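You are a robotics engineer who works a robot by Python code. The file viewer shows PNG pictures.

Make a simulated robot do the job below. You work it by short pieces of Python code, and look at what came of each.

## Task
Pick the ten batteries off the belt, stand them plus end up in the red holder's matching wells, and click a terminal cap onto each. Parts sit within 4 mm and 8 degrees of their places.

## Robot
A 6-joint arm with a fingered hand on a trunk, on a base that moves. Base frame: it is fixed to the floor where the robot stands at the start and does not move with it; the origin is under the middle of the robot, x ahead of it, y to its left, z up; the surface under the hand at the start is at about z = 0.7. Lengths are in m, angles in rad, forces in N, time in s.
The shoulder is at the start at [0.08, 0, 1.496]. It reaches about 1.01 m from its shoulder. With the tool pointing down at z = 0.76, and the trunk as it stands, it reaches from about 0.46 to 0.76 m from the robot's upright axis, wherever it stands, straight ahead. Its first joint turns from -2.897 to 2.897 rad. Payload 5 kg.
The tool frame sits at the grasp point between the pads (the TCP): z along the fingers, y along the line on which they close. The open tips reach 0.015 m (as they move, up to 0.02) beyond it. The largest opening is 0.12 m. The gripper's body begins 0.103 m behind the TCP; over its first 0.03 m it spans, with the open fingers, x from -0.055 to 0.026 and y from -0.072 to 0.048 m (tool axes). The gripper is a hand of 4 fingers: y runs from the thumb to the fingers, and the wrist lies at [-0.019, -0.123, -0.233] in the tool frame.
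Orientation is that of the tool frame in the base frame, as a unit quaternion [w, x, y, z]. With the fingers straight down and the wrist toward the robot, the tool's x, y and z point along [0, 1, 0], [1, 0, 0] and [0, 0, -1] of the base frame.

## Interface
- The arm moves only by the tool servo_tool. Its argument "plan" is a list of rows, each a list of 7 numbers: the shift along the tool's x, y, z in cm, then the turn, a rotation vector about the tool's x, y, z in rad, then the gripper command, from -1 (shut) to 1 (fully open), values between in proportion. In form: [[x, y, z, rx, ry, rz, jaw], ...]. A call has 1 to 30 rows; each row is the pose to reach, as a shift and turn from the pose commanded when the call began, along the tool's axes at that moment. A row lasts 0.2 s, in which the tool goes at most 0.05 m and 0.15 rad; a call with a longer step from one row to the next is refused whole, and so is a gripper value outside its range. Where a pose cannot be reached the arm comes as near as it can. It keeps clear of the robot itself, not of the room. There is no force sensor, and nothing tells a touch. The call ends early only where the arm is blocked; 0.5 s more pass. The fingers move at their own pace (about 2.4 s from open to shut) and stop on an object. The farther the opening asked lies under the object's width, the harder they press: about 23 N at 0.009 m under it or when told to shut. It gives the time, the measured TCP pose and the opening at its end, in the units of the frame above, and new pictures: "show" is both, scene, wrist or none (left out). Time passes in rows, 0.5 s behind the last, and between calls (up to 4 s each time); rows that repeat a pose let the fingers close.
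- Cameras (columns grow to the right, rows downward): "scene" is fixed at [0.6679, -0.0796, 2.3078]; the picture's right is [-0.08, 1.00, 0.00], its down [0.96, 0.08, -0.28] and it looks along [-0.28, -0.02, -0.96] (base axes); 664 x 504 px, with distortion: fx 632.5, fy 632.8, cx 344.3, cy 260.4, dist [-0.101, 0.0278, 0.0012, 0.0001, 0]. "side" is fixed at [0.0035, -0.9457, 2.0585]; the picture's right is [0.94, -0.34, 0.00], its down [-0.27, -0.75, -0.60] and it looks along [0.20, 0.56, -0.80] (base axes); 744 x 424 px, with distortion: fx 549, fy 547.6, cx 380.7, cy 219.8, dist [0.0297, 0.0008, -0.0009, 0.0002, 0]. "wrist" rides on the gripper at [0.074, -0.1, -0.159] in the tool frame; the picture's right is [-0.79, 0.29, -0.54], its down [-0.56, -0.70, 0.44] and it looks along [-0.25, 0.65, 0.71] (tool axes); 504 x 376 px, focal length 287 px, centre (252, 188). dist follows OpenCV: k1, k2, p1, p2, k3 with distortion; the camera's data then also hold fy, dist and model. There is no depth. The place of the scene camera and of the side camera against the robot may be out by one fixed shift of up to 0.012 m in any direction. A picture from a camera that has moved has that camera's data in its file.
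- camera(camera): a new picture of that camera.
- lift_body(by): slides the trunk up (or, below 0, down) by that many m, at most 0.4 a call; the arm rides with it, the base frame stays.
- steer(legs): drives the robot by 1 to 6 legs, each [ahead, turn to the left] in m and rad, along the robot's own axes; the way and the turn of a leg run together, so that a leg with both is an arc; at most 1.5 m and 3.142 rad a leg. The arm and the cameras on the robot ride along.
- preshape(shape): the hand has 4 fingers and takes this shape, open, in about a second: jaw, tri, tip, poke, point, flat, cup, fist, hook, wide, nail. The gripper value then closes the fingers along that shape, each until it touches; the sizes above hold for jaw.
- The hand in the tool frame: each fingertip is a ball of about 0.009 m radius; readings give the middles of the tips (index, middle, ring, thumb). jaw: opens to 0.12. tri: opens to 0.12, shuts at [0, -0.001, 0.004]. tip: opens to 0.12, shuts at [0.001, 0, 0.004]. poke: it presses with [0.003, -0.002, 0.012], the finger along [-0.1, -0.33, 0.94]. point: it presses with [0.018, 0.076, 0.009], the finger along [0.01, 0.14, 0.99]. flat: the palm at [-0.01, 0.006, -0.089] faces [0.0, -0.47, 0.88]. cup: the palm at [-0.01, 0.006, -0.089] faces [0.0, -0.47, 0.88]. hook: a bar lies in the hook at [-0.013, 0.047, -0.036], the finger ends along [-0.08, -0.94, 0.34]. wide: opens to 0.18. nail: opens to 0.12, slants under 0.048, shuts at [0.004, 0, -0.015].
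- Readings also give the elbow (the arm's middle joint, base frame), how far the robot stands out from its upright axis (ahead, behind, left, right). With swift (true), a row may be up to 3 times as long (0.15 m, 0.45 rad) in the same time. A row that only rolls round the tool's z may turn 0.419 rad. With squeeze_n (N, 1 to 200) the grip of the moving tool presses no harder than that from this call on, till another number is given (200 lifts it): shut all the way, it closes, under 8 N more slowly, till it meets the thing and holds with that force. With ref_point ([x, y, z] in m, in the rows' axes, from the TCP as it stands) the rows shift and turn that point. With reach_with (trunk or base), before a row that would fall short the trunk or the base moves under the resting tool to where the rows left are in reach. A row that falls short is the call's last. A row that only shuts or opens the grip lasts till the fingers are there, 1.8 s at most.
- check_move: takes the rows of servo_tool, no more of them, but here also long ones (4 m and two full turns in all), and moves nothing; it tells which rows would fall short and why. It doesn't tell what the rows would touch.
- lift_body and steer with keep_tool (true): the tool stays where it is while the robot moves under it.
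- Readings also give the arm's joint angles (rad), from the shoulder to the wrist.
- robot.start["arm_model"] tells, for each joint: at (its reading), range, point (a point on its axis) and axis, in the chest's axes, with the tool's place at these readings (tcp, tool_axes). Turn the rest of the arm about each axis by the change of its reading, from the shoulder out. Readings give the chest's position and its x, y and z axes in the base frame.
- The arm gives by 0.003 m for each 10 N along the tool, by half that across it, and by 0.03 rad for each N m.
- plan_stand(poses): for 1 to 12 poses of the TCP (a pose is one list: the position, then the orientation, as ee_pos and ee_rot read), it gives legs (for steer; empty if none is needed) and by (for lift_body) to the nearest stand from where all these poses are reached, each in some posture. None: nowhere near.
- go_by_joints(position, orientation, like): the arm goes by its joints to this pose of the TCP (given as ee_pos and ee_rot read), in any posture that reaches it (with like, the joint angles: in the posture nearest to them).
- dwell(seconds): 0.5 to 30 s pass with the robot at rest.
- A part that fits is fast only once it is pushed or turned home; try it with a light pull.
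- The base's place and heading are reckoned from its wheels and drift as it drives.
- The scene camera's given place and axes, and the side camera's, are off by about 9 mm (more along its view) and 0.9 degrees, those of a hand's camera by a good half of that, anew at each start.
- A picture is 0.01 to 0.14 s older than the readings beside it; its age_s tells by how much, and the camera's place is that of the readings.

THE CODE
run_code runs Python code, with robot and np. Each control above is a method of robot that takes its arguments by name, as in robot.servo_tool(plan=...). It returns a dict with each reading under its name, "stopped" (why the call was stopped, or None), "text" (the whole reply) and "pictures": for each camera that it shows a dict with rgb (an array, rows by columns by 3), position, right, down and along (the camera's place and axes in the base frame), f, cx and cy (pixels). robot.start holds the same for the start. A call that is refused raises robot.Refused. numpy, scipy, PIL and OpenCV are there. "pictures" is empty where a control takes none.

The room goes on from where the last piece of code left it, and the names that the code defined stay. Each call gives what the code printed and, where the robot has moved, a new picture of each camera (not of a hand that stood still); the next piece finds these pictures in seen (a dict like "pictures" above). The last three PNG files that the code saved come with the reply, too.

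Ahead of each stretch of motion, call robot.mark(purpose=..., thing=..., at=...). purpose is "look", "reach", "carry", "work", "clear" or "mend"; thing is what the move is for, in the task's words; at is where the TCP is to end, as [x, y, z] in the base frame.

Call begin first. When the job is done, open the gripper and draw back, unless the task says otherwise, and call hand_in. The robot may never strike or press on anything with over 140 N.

Request:
begin()

```text
The code runs in /workdir/runs/start0.
time_s: 0.0
ee_pos: [0.6851, -0.2041, 1.1292]
ee_rot: [0.0, 0.707, 0.707, 0.0]
finger_gap: 0.1196
shape: jaw
fingertips: [[0.0083, 0.0673, 0.0037], [-0.0142, 0.0693, 0.0054], [-0.0357, 0.0688, -0.0006], [0.0003, -0.0691, 0.0026]]
joint angles: [0.435, 0.557, 0.0, 1.723, 0.258, -1.676, -0.328]
elbow: [0.3033, -0.1021, 1.1728]
trunk travel left (down, up): [-0.775, 0.065]
robot x, y, heading: [0.0013, 0.0032, 0.001]
stands out: [0.777, 0.296, 0.338, 0.338]
chest position: [-0.0004, -0.0002, 1.4952]
chest axes: [[1.0, 0.0, -0.0001], [0.0, 1.0, 0.0001], [0.0001, -0.0001, 1.0]]
at 0 s; pictures: scene, wrist, side
```

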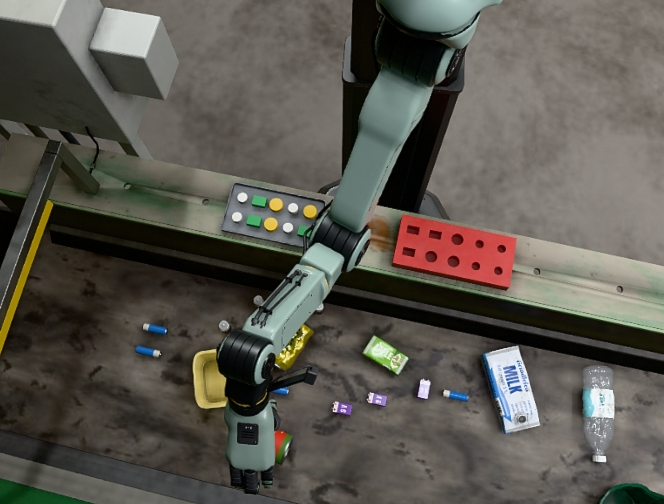

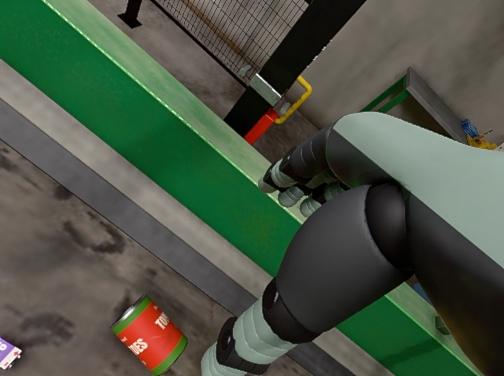

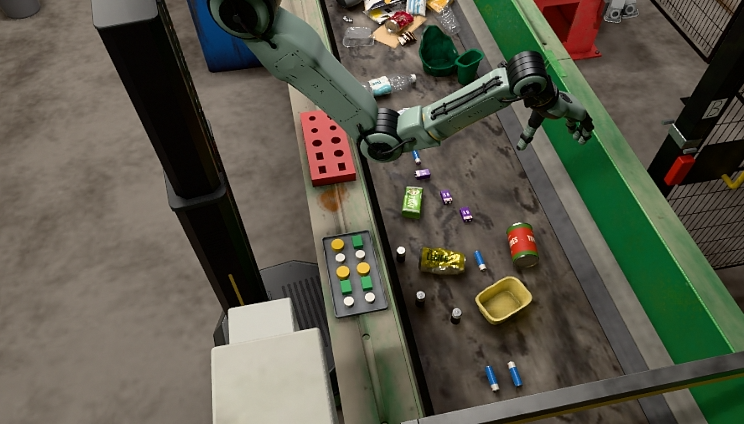

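```python
import cv2, json
from PIL import Image
s=robot.start
print(s.keys())
print(s['text'])
print(s['arm_model'])
for k,v in s['pictures'].items():
    print(k,{a:(b if a!='rgb' else b.shape) for a,b in v.items()})
def crop(pic,box,sc,name):
    im=Image.fromarray(pic['rgb'] if isinstance(pic,dict) else pic).crop(box)
    im=im.resize((int(im.width*sc),int(im.height*sc)),Image.BICUBIC); im.save(name); return im
P=s['pictures']
crop(P['scene'],(200,160,540,310),4,'a.png')
crop(P['scene'],(120,280,490,470),4,'b.png')
crop(P['side'],(290,100,560,410),4,'c.png')
```

```text
dict_keys(['stopped', 'text', 'time_s', 'ee_pos', 'ee_rot', 'finger_gap', 'shape', 'fingertips', 'joint angles', 'elbow', 'trunk travel left (down, up)', 'robot x, y, heading', 'stands out', 'chest position', 'chest axes', 'pictures', 'arm_model'])
time_s: 0.0
ee_pos: [0.6851, -0.2041, 1.1292]
ee_rot: [0.0, 0.707, 0.707, 0.0]
finger_gap: 0.1196
shape: jaw
fingertips: [[0.0083, 0.0673, 0.0037], [-0.0142, 0.0693, 0.0054], [-0.0357, 0.0688, -0.0006], [0.0003, -0.0691, 0.0026]]
joint angles: [0.435, 0.557, 0.0, 1.723, 0.258, -1.676, -0.328]
elbow: [0.3033, -0.1021, 1.1728]
trunk travel left (down, up): [-0.775, 0.065]
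robot x, y, heading: [0.0013, 0.0032, 0.001]
stands out: [0.777, 0.296, 0.338, 0.338]
chest position: [-0.0004, -0.0002, 1.4952]
chest axes: [[1.0, 0.0, -0.0001], [0.0, 1.0, 0.0001], [0.0001, -0.0001, 1.0]]
{'at': [0.43511, 0.55641, 0.0, 1.72247, 0.25761, -1.67587, -0.32777], 'range': [[-2.86234, 2.86234], [-1.15192, 2.16421], [0.0, 0.0], [0.03491, 2.56563], [-2.86234, 2.86234], [-2.00713, 2.00713], [-3.00197, 3.00197]], 'point': [[0.0798, 0.0001, 0.1051], [0.0799, 0.0001, 0.0001], [0.1383, -0.0271, -0.1036], [0.3047, -0.1044, -0.3252], [0.4024, -0.1498, -0.2838], [0.5616, -0.2238, -0.1335], [0.6037, -0.2238, -0.1894]], 'axis': [[0.0001, -0.0001, -1.0], [-0.4214, -0.9069, 0.0], [0.0, 0.0, 0.0], [-0.4214, -0.9069, 0.0], [0.6888, -0.3201, 0.6504], [-0.2573, -0.9468, -0.1935], [0.6018, -0.0003, -0.7986]], 'slides': [False, False, False, False, False, False, False], 'tcp': [0.6845, -0.2044, -0.3665], 'tool_axes': [[0.0001, 1.0, -0.0003], [1.0, -0.0001, 0.0], [0.0, -0.0003, -1.0]]}
scene {'position': array([ 0.6679, -0.0796,  2.3078]), 'right': array([-0.0839,  0.9965,  0.    ]), 'down': array([ 0.9564,  0.0805, -0.2809]), 'along': array([-0.2799, -0.0236, -0.9597]), 'f': 632.5, 'cx': 344.3, 'cy': 260.4, 'fy': 632.8, 'dist': array([-1.01e-01,  2.78e-02,  1.20e-03,  1.00e-04,  0.00e+00]), 'model': 'radial', 'age_s': 0.074, 'rgb': (504, 664, 3)}
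wrist {'position': array([ 0.5853, -0.132 ,  1.2893]), 'right': array([ 0.2874, -0.7899,  0.5416]), 'down': array([-0.7016, -0.5586, -0.4426]), 'along': array([ 0.6522, -0.2528, -0.7147]), 'f': 286.7, 'cx': 252.0, 'cy': 188.0, 'age_s': 0.084, 'rgb': (376, 504, 3)}
side {'position': array([ 0.0035, -0.9457,  2.0585]), 'right': array([ 0.9397, -0.342 ,  0.    ]), 'down': array([-0.274 , -0.753 , -0.5982]), 'along': array([ 0.2046,  0.5621, -0.8013]), 'f': 549.0, 'cx': 380.7, 'cy': 219.8, 'fy': 547.6, 'dist': array([ 0.0297,  0.0008, -0.0009,  0.0002,  0.    ]), 'model': 'radial', 'age_s': 0.088, 'rgb': (424, 744, 3)}
at 0 s; pictures: a.png, b.png, c.png
```

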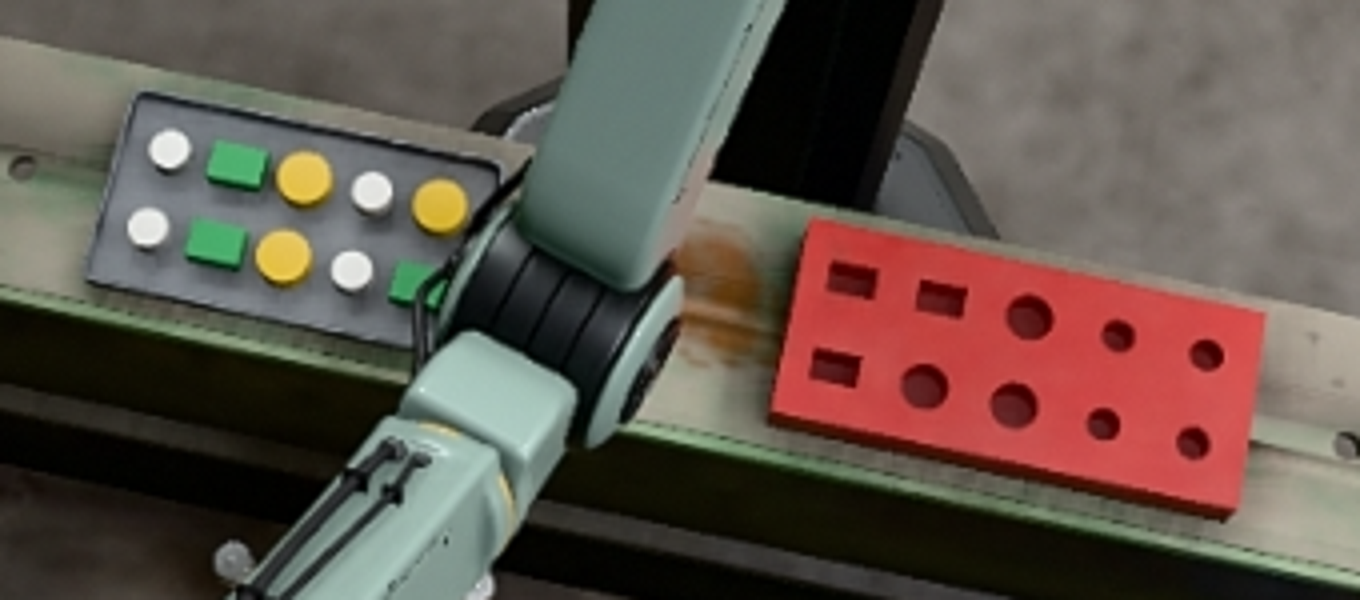

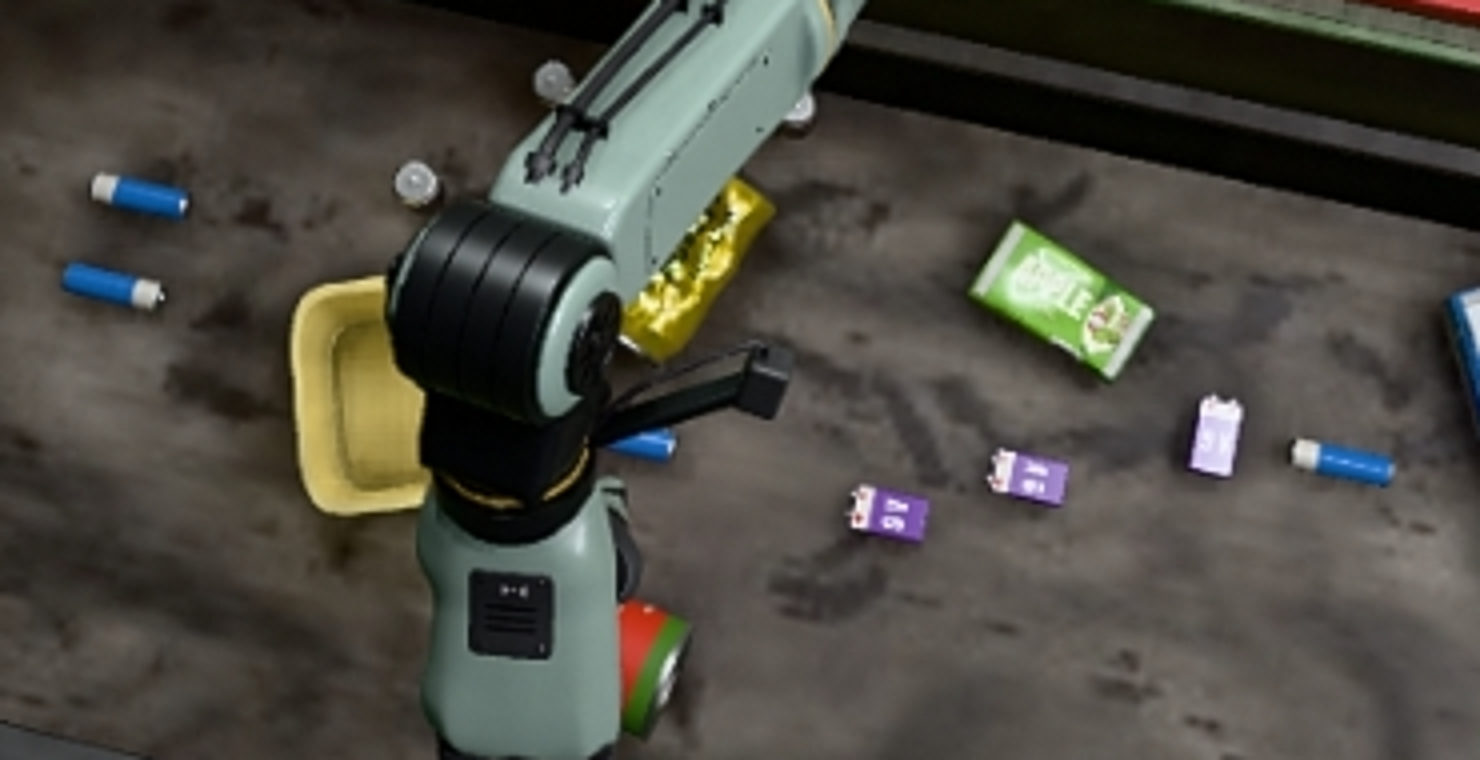

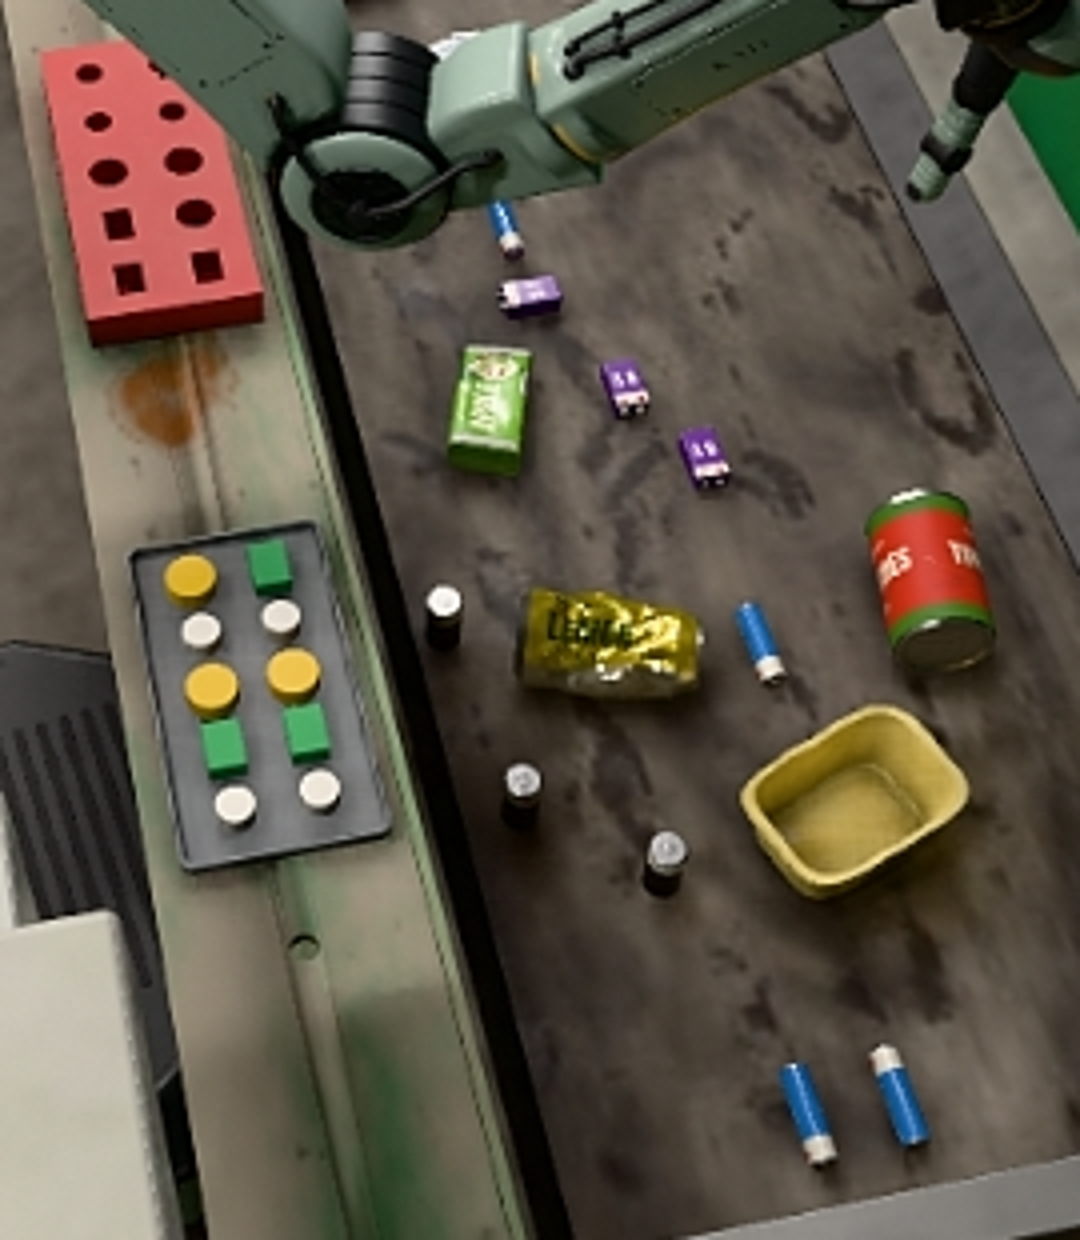

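```python
def grab(cam,n=1):
    ims=[];
    for i in range(n):
        r=robot.camera(camera=cam); p=r['pictures'][cam]; ims.append(p['rgb'].astype(np.float32))
    p=dict(p); p['rgb']=np.clip(np.mean(ims,0)+.5,0,255).astype(np.uint8); p['stack']=ims
    return p,r
S0,r=grab('scene',8); print(r['text'])
D0,r=grab('side',8); print(r['text'])
print(np.abs(S0['stack'][0]-S0['stack'][-1]).mean(), np.abs(S0['stack'][0]-P['scene']['rgb']).mean())
crop(S0,(0,0,664,504),2.2,'a.png')
crop(D0,(0,0,744,424),2.2,'b.png')
```

```text
taken
taken
0.792584 0.79470956
at 0 s; pictures: a.png, b.png
```

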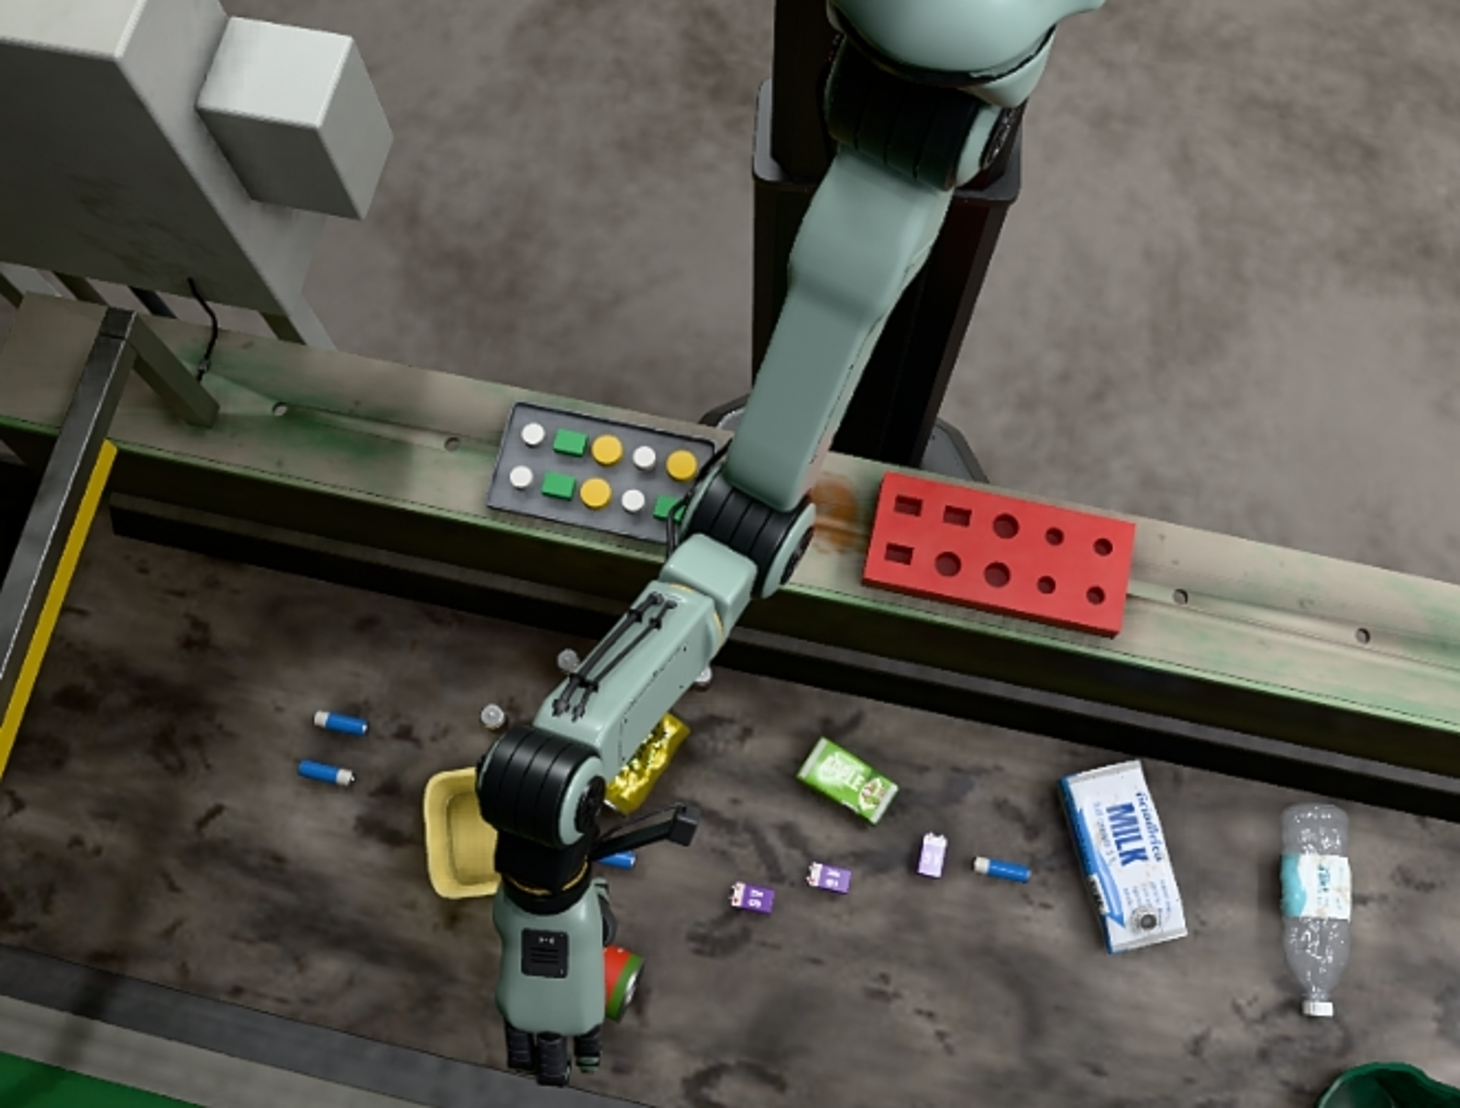

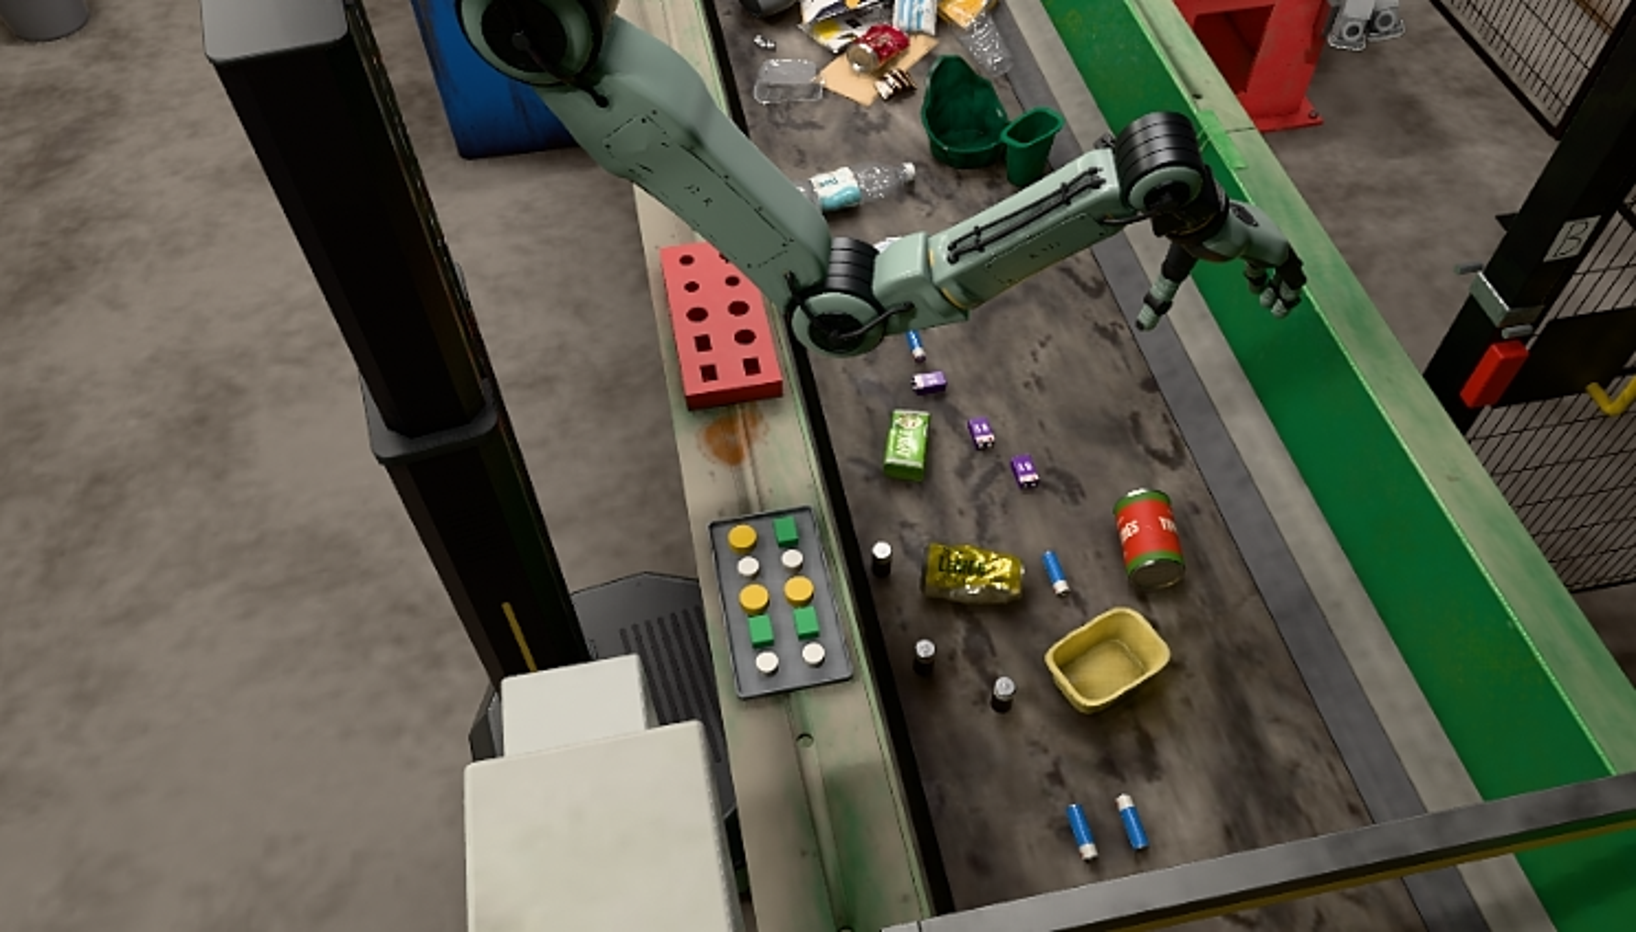

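```python
from scipy.spatial.transform import Rotation as Rot
from scipy.optimize import least_squares
np.set_printoptions(precision=4,suppress=True,linewidth=160)
def camR(p):
    M=np.array([p['right'],p['down'],p['along']],float)
    U,_,Vt=np.linalg.svd(M); return U@Vt
def camK(p): return np.array([[p['f'],0,p['cx']],[0,p.get('fy',p['f']),p['cy']],[0,0,1.]])
def camD(p): return np.array(p.get('dist',np.zeros(5)),float)
def proj(p,X):
    X=np.atleast_2d(np.array(X,float)); Xc=(X-p['position'])@camR(p).T
    x=Xc[:,0]/Xc[:,2]; y=Xc[:,1]/Xc[:,2]; k1,k2,p1,p2,k3=camD(p)
    r2=x*x+y*y; s=1+k1*r2+k2*r2**2+k3*r2**3
    xd=x*s+2*p1*x*y+p2*(r2+2*x*x); yd=y*s+p1*(r2+2*y*y)+2*p2*x*y
    return np.stack([p['f']*xd+p['cx'],p.get('fy',p['f'])*yd+p['cy']],1)
def ray(p,uv):
    uv=np.array(uv,float).reshape(-1,1,2)
    n=cv2.undistortPointsIter(uv,camK(p),camD(p),None,None,(3,50,1e-10)).reshape(-1,2)
    d=np.c_[n,np.ones(len(n))]@camR(p); return d/np.linalg.norm(d,axis=1,keepdims=True)
def onz(p,uv,z):
    d=ray(p,uv); t=(z-p['position'][2])/d[:,2]; return (p['position']+d*t[:,None]).squeeze()
def tri(obs):
    A=np.zeros((3,3));b=np.zeros(3)
    for p,uv in obs:
        d=ray(p,uv)[0]; M=np.eye(3)-np.outer(d,d); A+=M; b+=M@p['position']
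    X=np.linalg.solve(A,b)
    e=[np.linalg.norm(np.cross(X-p['position'],ray(p,uv)[0])) for p,uv in obs]
    return X,np.array(e)
def ca(x,y): return (200+x/4-.5,160+y/4-.5)
def cb(x,y): return (120+x/4-.5,280+y/4-.5)
def cc(x,y): return (290+x/4-.5,100+y/4-.5)
pairs={'w_r1':(ca(853,280),cc(129,278)),'w_r2':(ca(835,368),cc(206,267)),'w_r3':(ca(941,298),cc(118,224)),
'w_C1':(ca(925,386),cc(195,213)),'w_C2':(ca(1030,317),cc(107,172)),'w_C3':(ca(1014,404),cc(183,160)),
'w_A1':(ca(1118,336),cc(97,121)),'w_A2':(ca(1103,424),cc(172,111)),'w_A3':(ca(1206,355),cc(88,73)),
'h_c1':(ca(808,219),cc(86,318)),'h_c2':(ca(769,412),cc(262,291)),'h_c3':(ca(1266,313),cc(41,50)),
'cw1':(ca(169,149),cc(235,804)),'cw2':(ca(147,228),cc(319,788)),'cg1':(ca(237,162),cc(224,744)),'cg2':(ca(216,241),cc(306,729)),
'cy1':(ca(304,177),cc(211,686)),'cy2':(ca(283,256),cc(293,672)),'cw3':(ca(372,191),cc(201,630)),'cw4':(ca(351,270),cc(281,617)),'cy3':(ca(440,205),cc(190,577)),
'A1':(cb(140,195),cc(807,1113)),'A2':(cb(113,286),cc(898,1095)),'C1':(cb(415,182),cc(666,849)),'C2':(cb(553,79),cc(522,780)),'C3':(cb(798,108),cc(443,601)),
'V1':(cb(890,512),cc(703,452)),'V2':(cb(1030,476),cc(624,383)),'V3':(cb(1216,436),cc(532,291)),'A4p':(cb(1303,453),cc(511,243)),'A3m':(cb(672,446),cc(749,607))}
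for k,(a,b) in pairs.items():
    X,e=tri([(S0,a),(D0,b)]); print(k,X,e)
```

```text
w_r1 [0.1922 0.0342 0.966 ] [0.0007 0.0007]
w_r2 [0.244  0.0272 0.9645] [0.0004 0.0004]
w_r3 [0.1989 0.0839 0.9663] [0.0008 0.0008]
w_C1 [0.2511 0.0772 0.9653] [0.0012 0.0012]
w_C2 [0.2057 0.1344 0.9659] [0.0008 0.0008]
w_C3 [0.258  0.1267 0.9672] [0.0012 0.0012]
w_A1 [0.2129 0.184  0.967 ] [0.0006 0.0006]
w_A2 [0.2652 0.1765 0.9667] [0.0013 0.0013]
w_A3 [0.22   0.2335 0.9672] [0.0009 0.0009]
h_c1 [0.1568 0.0077 0.9669] [0.001 0.001]
h_c2 [ 0.2724 -0.0076  0.9659] [0.0001 0.0001]
h_c3 [0.1937 0.2663 0.9697] [0.0015 0.0015]
cw1 [ 0.1394 -0.361   0.9538] [0.0011 0.0011]
cw2 [ 0.1879 -0.3672  0.9526] [0.0015 0.0015]
cg1 [ 0.1448 -0.3211  0.9536] [0.0003 0.0003]
cg2 [ 0.193  -0.3272  0.9521] [0.0006 0.0006]
cy1 [ 0.1501 -0.2813  0.953 ] [0.0009 0.0009]
cy2 [ 0.1986 -0.2879  0.9518] [0.0008 0.0008]
cw3 [ 0.156  -0.2416  0.9531] [0.0004 0.0004]
cw4 [ 0.2042 -0.2484  0.9519] [0.0005 0.0005]
cy3 [ 0.1612 -0.2021  0.9524] [0.0002 0.0002]
A1 [ 0.4281 -0.5757  0.7515] [0.0031 0.0031]
A2 [ 0.4862 -0.5839  0.75  ] [0.0031 0.0031]
C1 [ 0.411  -0.3973  0.7846] [0.0019 0.0019]
C2 [ 0.3414 -0.3206  0.7886] [0.0008 0.0008]
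C3 [ 0.3453 -0.1686  0.7834] [0.001 0.001]
V1 [ 0.5828 -0.0924  0.7556] [0.0001 0.0001]
V2 [ 0.5548 -0.0102  0.7547] [0.0005 0.0005]
V3 [0.523  0.0997 0.7573] [0.0016 0.0016]
A4p [0.5281 0.1536 0.756 ] [0.0007 0.0007]
A3m [ 0.555  -0.2278  0.7524] [0.0005 0.0005]
at 0 s; pictures: none, as the robot has not moved
```

```python
AM=robot.start['arm_model']
q0=np.array(AM['at']); QR=np.array(AM['range']); JP=np.array(AM['point']); JA=np.array(AM['axis'],float)
for i in range(7):
    n=np.linalg.norm(JA[i]); 
    if n>0: JA[i]/=n
T0p=np.array(AM['tcp']); T0R=np.array(AM['tool_axes']).T
U,_,Vt=np.linalg.svd(T0R); T0R=U@Vt
def rodr(a,t):
    K=np.array([[0,-a[2],a[1]],[a[2],0,-a[0]],[-a[1],a[0],0]]); return np.eye(3)+np.sin(t)*K+(1-np.cos(t))*K@K
def fk_all(q):
    R=np.eye(3);t=np.zeros(3);pts=[];axs=[];fr=[]
    for i in range(7):
        pts.append(R@JP[i]+t); axs.append(R@JA[i])
        if i!=2:
            Ri=rodr(JA[i],q[i]-q0[i]); t=R@(JP[i]-Ri@JP[i])+t; R=R@Ri
        fr.append((R,t))
    return R@T0p+t,R@T0R,np.array(pts),np.array(axs),fr
p,R,pts,axs,_=fk_all(np.zeros(7))
print(p);print(R);print(pts);print(axs)
print('wrist in tool',T0R.T@(JP[5]-T0p),T0R.T@(JP[6]-T0p),T0R.T@JA[6])
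print(robot.check_move(plan=[[0,0,0,0,0,0,1]])['text'])
def R2q(R):
    q=Rot.from_matrix(R).as_quat(); q=np.r_[q[3],q[:3]]; return q if q[0]>=0 else -q
def q2R(q): return Rot.from_quat([q[1],q[2],q[3],q[0]]).as_matrix()
Rdown=np.array([[0,1,0],[1,0,0],[0,0,-1.]])
for pos in ([0.2,0.08,1.0],[0.15,-0.3,0.96],[0.43,-0.58,0.75],[0.35,-0.17,0.78]):
    print(pos,robot.plan_stand(poses=[list(pos)+list(R2q(Rdown))]))
```

```text
[ 0.0379  0.0195 -1.007 ]
[[-0.0003  0.7987 -0.6017]
 [ 1.      0.0002 -0.0002]
 [-0.0001 -0.6017 -0.7987]]
[[ 0.0798  0.0001  0.1051]
 [ 0.0799  0.0001  0.0001]
 [ 0.0798  0.0001 -0.122 ]
 [ 0.1186  0.0001 -0.4071]
 [ 0.08    0.0001 -0.5158]
 [ 0.0799  0.     -0.7469]
 [ 0.0799  0.     -0.8169]]
[[ 0.0001 -0.0001 -1.    ]
 [ 0.0001 -1.      0.0001]
 [ 0.      0.      0.    ]
 [ 0.0001 -1.      0.0001]
 [ 0.     -0.0001 -1.    ]
 [ 0.0002 -1.      0.0001]
 [ 0.0001 -0.0001 -1.    ]]
wrist in tool [-0.0195 -0.1229 -0.233 ] [-0.0195 -0.0808 -0.1771] [-0.      0.6018  0.7986]
every row is in reach
fingertips at the last pose, as now bent (base frame): [[0.753, -0.197, 1.125], [0.754, -0.219, 1.124], [0.754, -0.241, 1.129], [0.616, -0.204, 1.127]]
[0.2, 0.08, 1.0] {'stopped': None, 'text': 'legs: [[0.0, -1.571], [0.075, 0.0], [0.0, 1.571]]\nby: 0.0', 'legs': [[0.0, -1.571], [0.075, 0.0], [0.0, 1.571]], 'by': 0.0, 'pictures': {}}
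[0.15, -0.3, 0.96] {'stopped': None, 'text': 'legs: []\nby: 0.0', 'legs': [], 'by': 0.0, 'pictures': {}}
[0.43, -0.58, 0.75] {'stopped': None, 'text': 'legs: [[0.0, -1.571], [0.15, 0.0], [0.0, 1.571]]\nby: -0.2', 'legs': [[0.0, -1.571], [0.15, 0.0], [0.0, 1.571]], 'by': -0.2, 'pictures': {}}
[0.35, -0.17, 0.78] {'stopped': None, 'text': 'legs: []\nby: 0.0', 'legs': [], 'by': 0.0, 'pictures': {}}
at 0 s; pictures: scene, wrist, side
```

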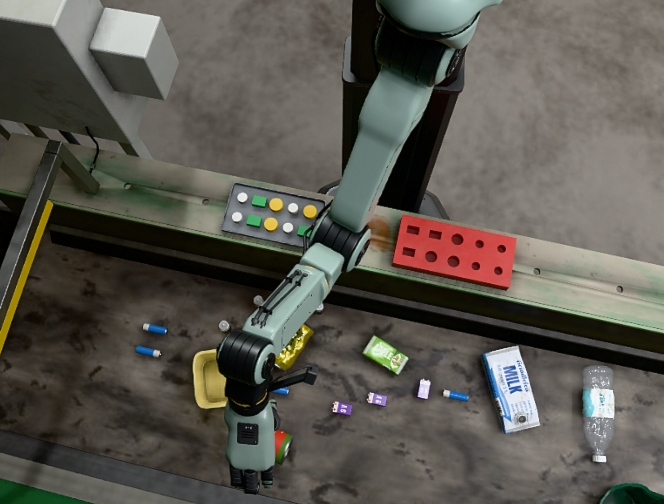

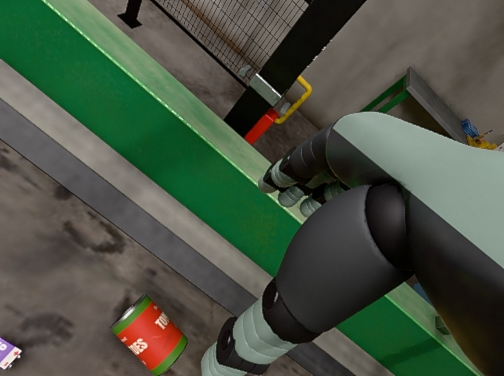

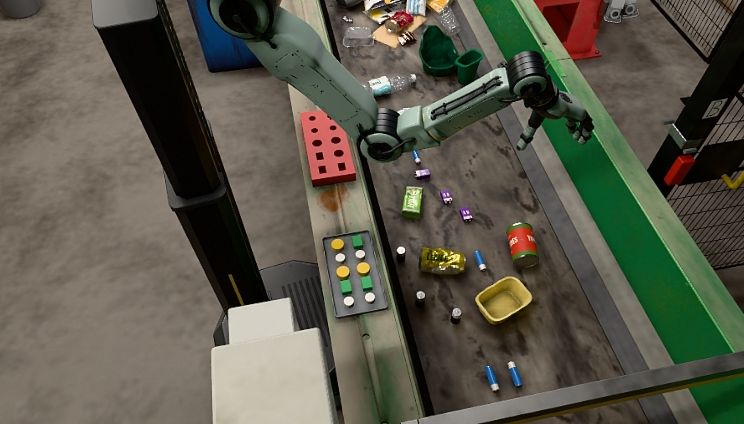

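```python
from PIL import ImageDraw
def over(pic,box,sc,name,pts=(),lines=(),uv=(),col='red',gamma=1.0,r=3):
    a=pic['rgb']
    if gamma!=1: a=(255*(a/255.)**gamma).astype(np.uint8)
    im=Image.fromarray(a).crop(box); im=im.resize((int(im.width*sc),int(im.height*sc)),Image.BICUBIC)
    d=ImageDraw.Draw(im)
    f=lambda w:((w[0]+.5-box[0])*sc,(w[1]+.5-box[1])*sc)
    W=[]
    if len(pts): W+=list(proj(pic,pts))
    W+=list(uv)
    for w in W:
        x,y=f(w); d.line([x-r,y,x+r,y],fill=col); d.line([x,y-r,x,y+r],fill=col)
    for L in lines:
        d.line([f(w) for w in proj(pic,L)],fill='cyan')
    if name: im.save(name)
    return im
def tipsW(r):
    R=q2R(r['ee_rot']); return np.array(r['ee_pos'])+np.array(r['fingertips'])@R.T
tp=tipsW(s); print(tp)
_,_,jp,_,_=fk_all(np.array(s['joint angles'])); jp=jp+np.array(s['chest position'])
W0,_=grab('wrist',6)
over(D0,(480,30,620,170),8,'a.png',np.r_[tp,jp,[W0['position']]],r=6,gamma=.7)
over(S0,(190,320,340,504),6,'b.png',np.r_[tp,jp,[W0['position']]],r=6,gamma=.7)
over(W0,(0,0,504,376),2.5,'c.png',np.r_[tp,[[0.5828,-0.0924,0.7556]]],r=6,gamma=.7)
```

```text
[[ 0.7524 -0.1958  1.1255]
 [ 0.7544 -0.2183  1.1238]
 [ 0.7539 -0.2398  1.1298]
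 [ 0.616  -0.2038  1.1266]]
at 0 s; pictures: a.png, b.png, c.png
```

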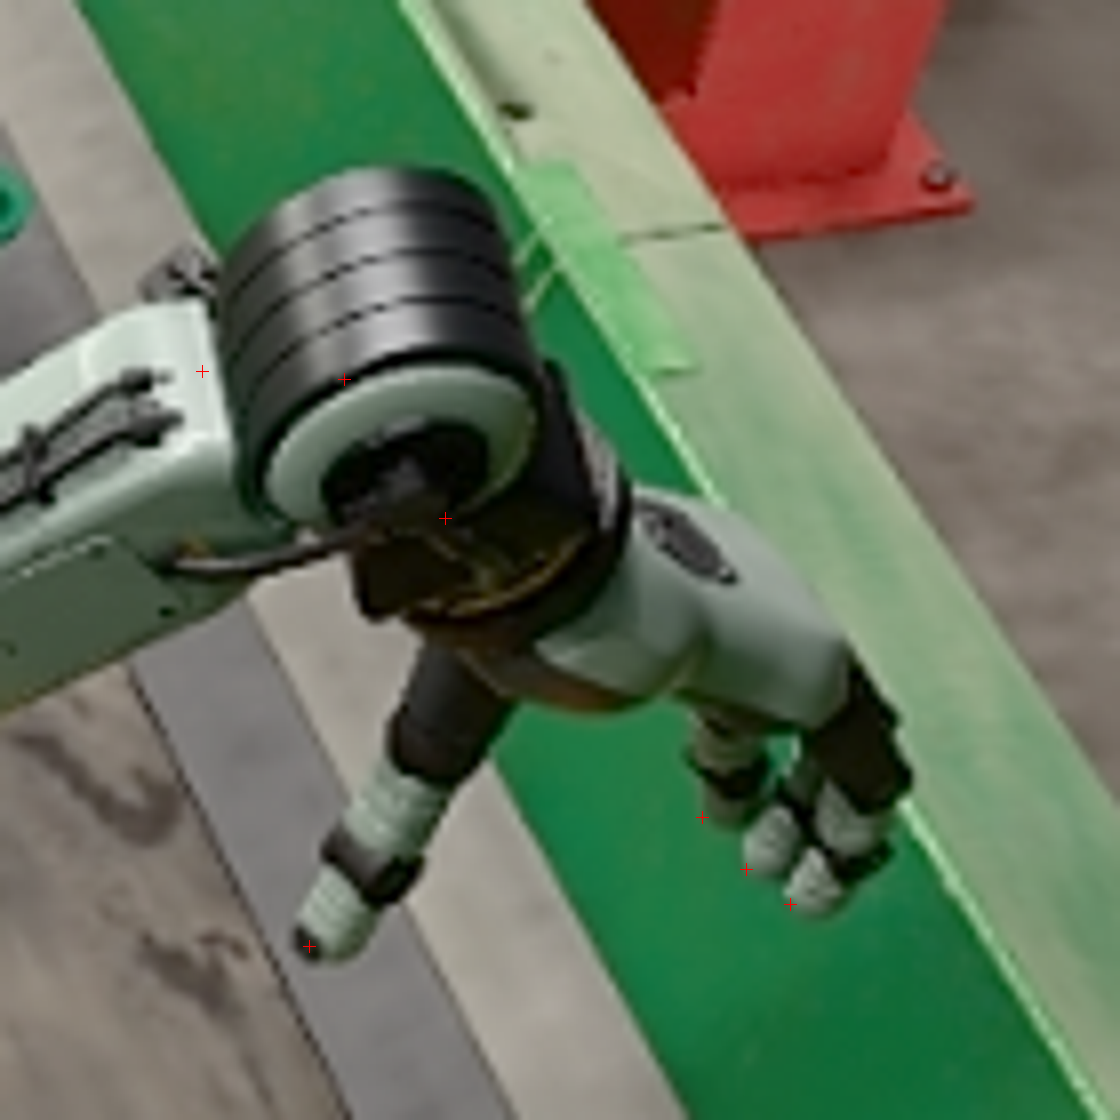

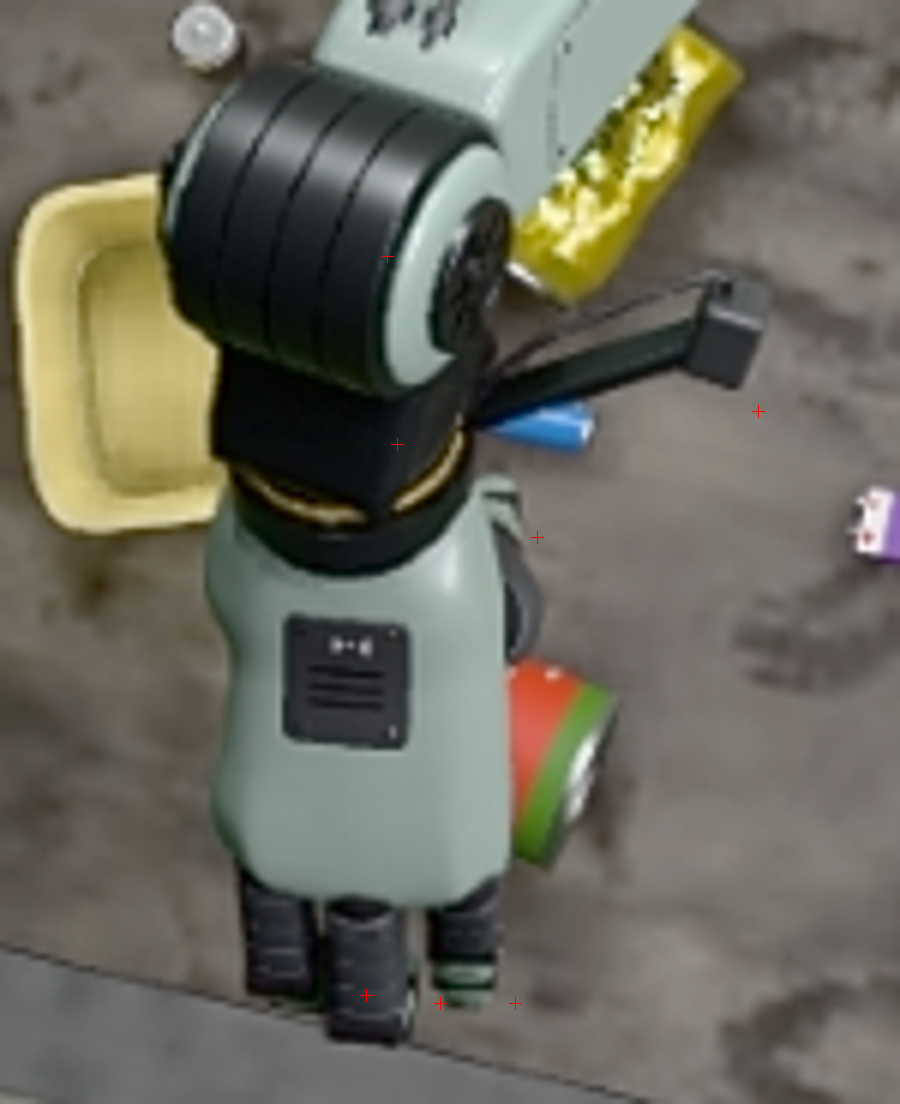

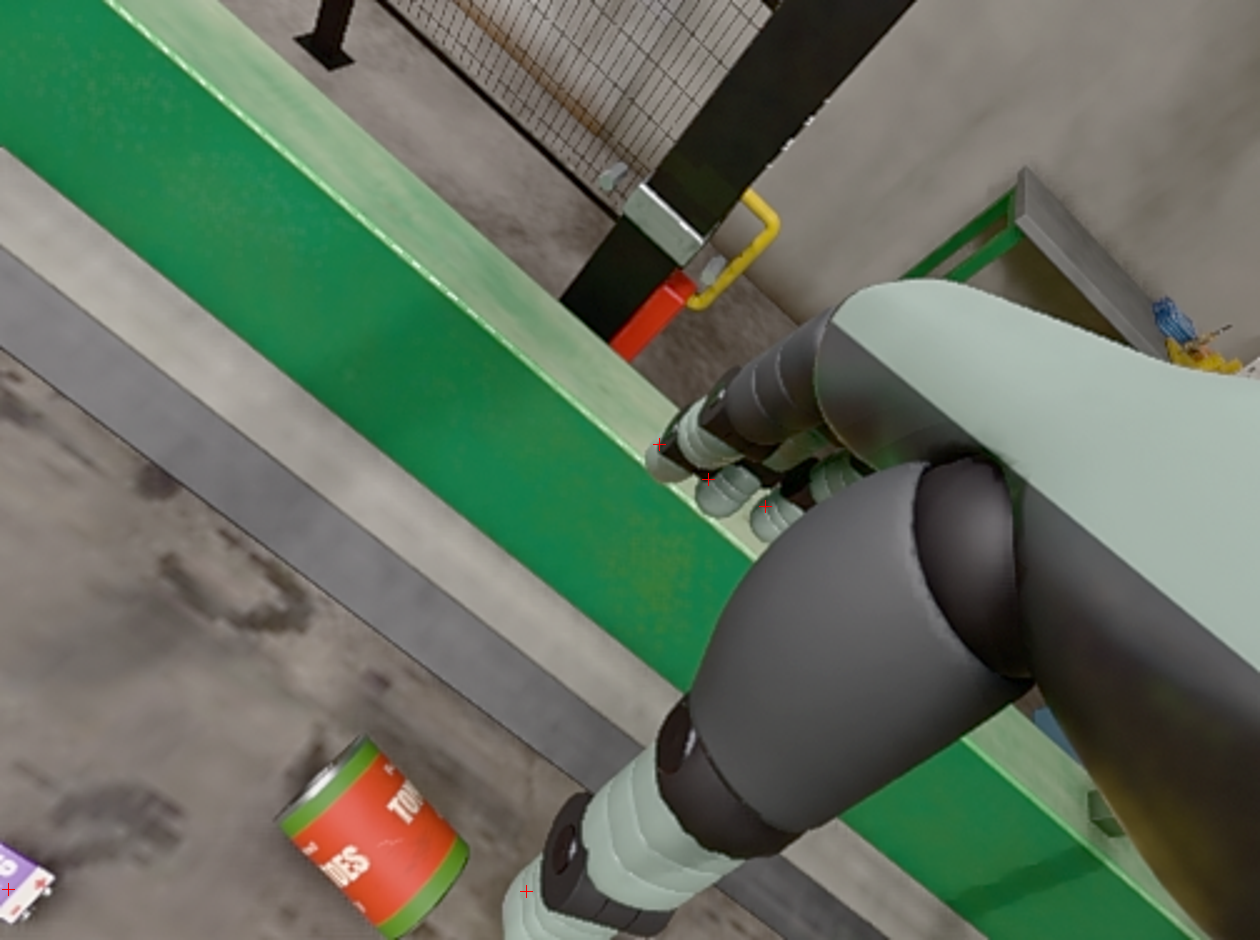

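```python
def grid(pic,box,sc,name,gamma=1.0,step=20):
    im=over(pic,box,sc,None,gamma=gamma); d=ImageDraw.Draw(im)
    for x in range((box[0]//step+1)*step,box[2],step):
        X=(x+.5-box[0])*sc; d.line([X,0,X,8],fill='yellow'); d.text((X+2,8),str(x),fill='yellow')
    for y in range((box[1]//step+1)*step,box[3],step):
        Y=(y+.5-box[1])*sc; d.line([0,Y,8,Y],fill='yellow'); d.text((10,Y-5),str(y),fill='yellow')
    im.save(name); return im
grid(S0,(0,0,260,380),3.5,'a.png',gamma=.55)
grid(D0,(190,220,744,424),2.8,'b.png',gamma=.55)
grid(S0,(300,180,664,400),4,'c.png',gamma=.5)
```

```text
at 0 s; pictures: a.png, b.png, c.png
```

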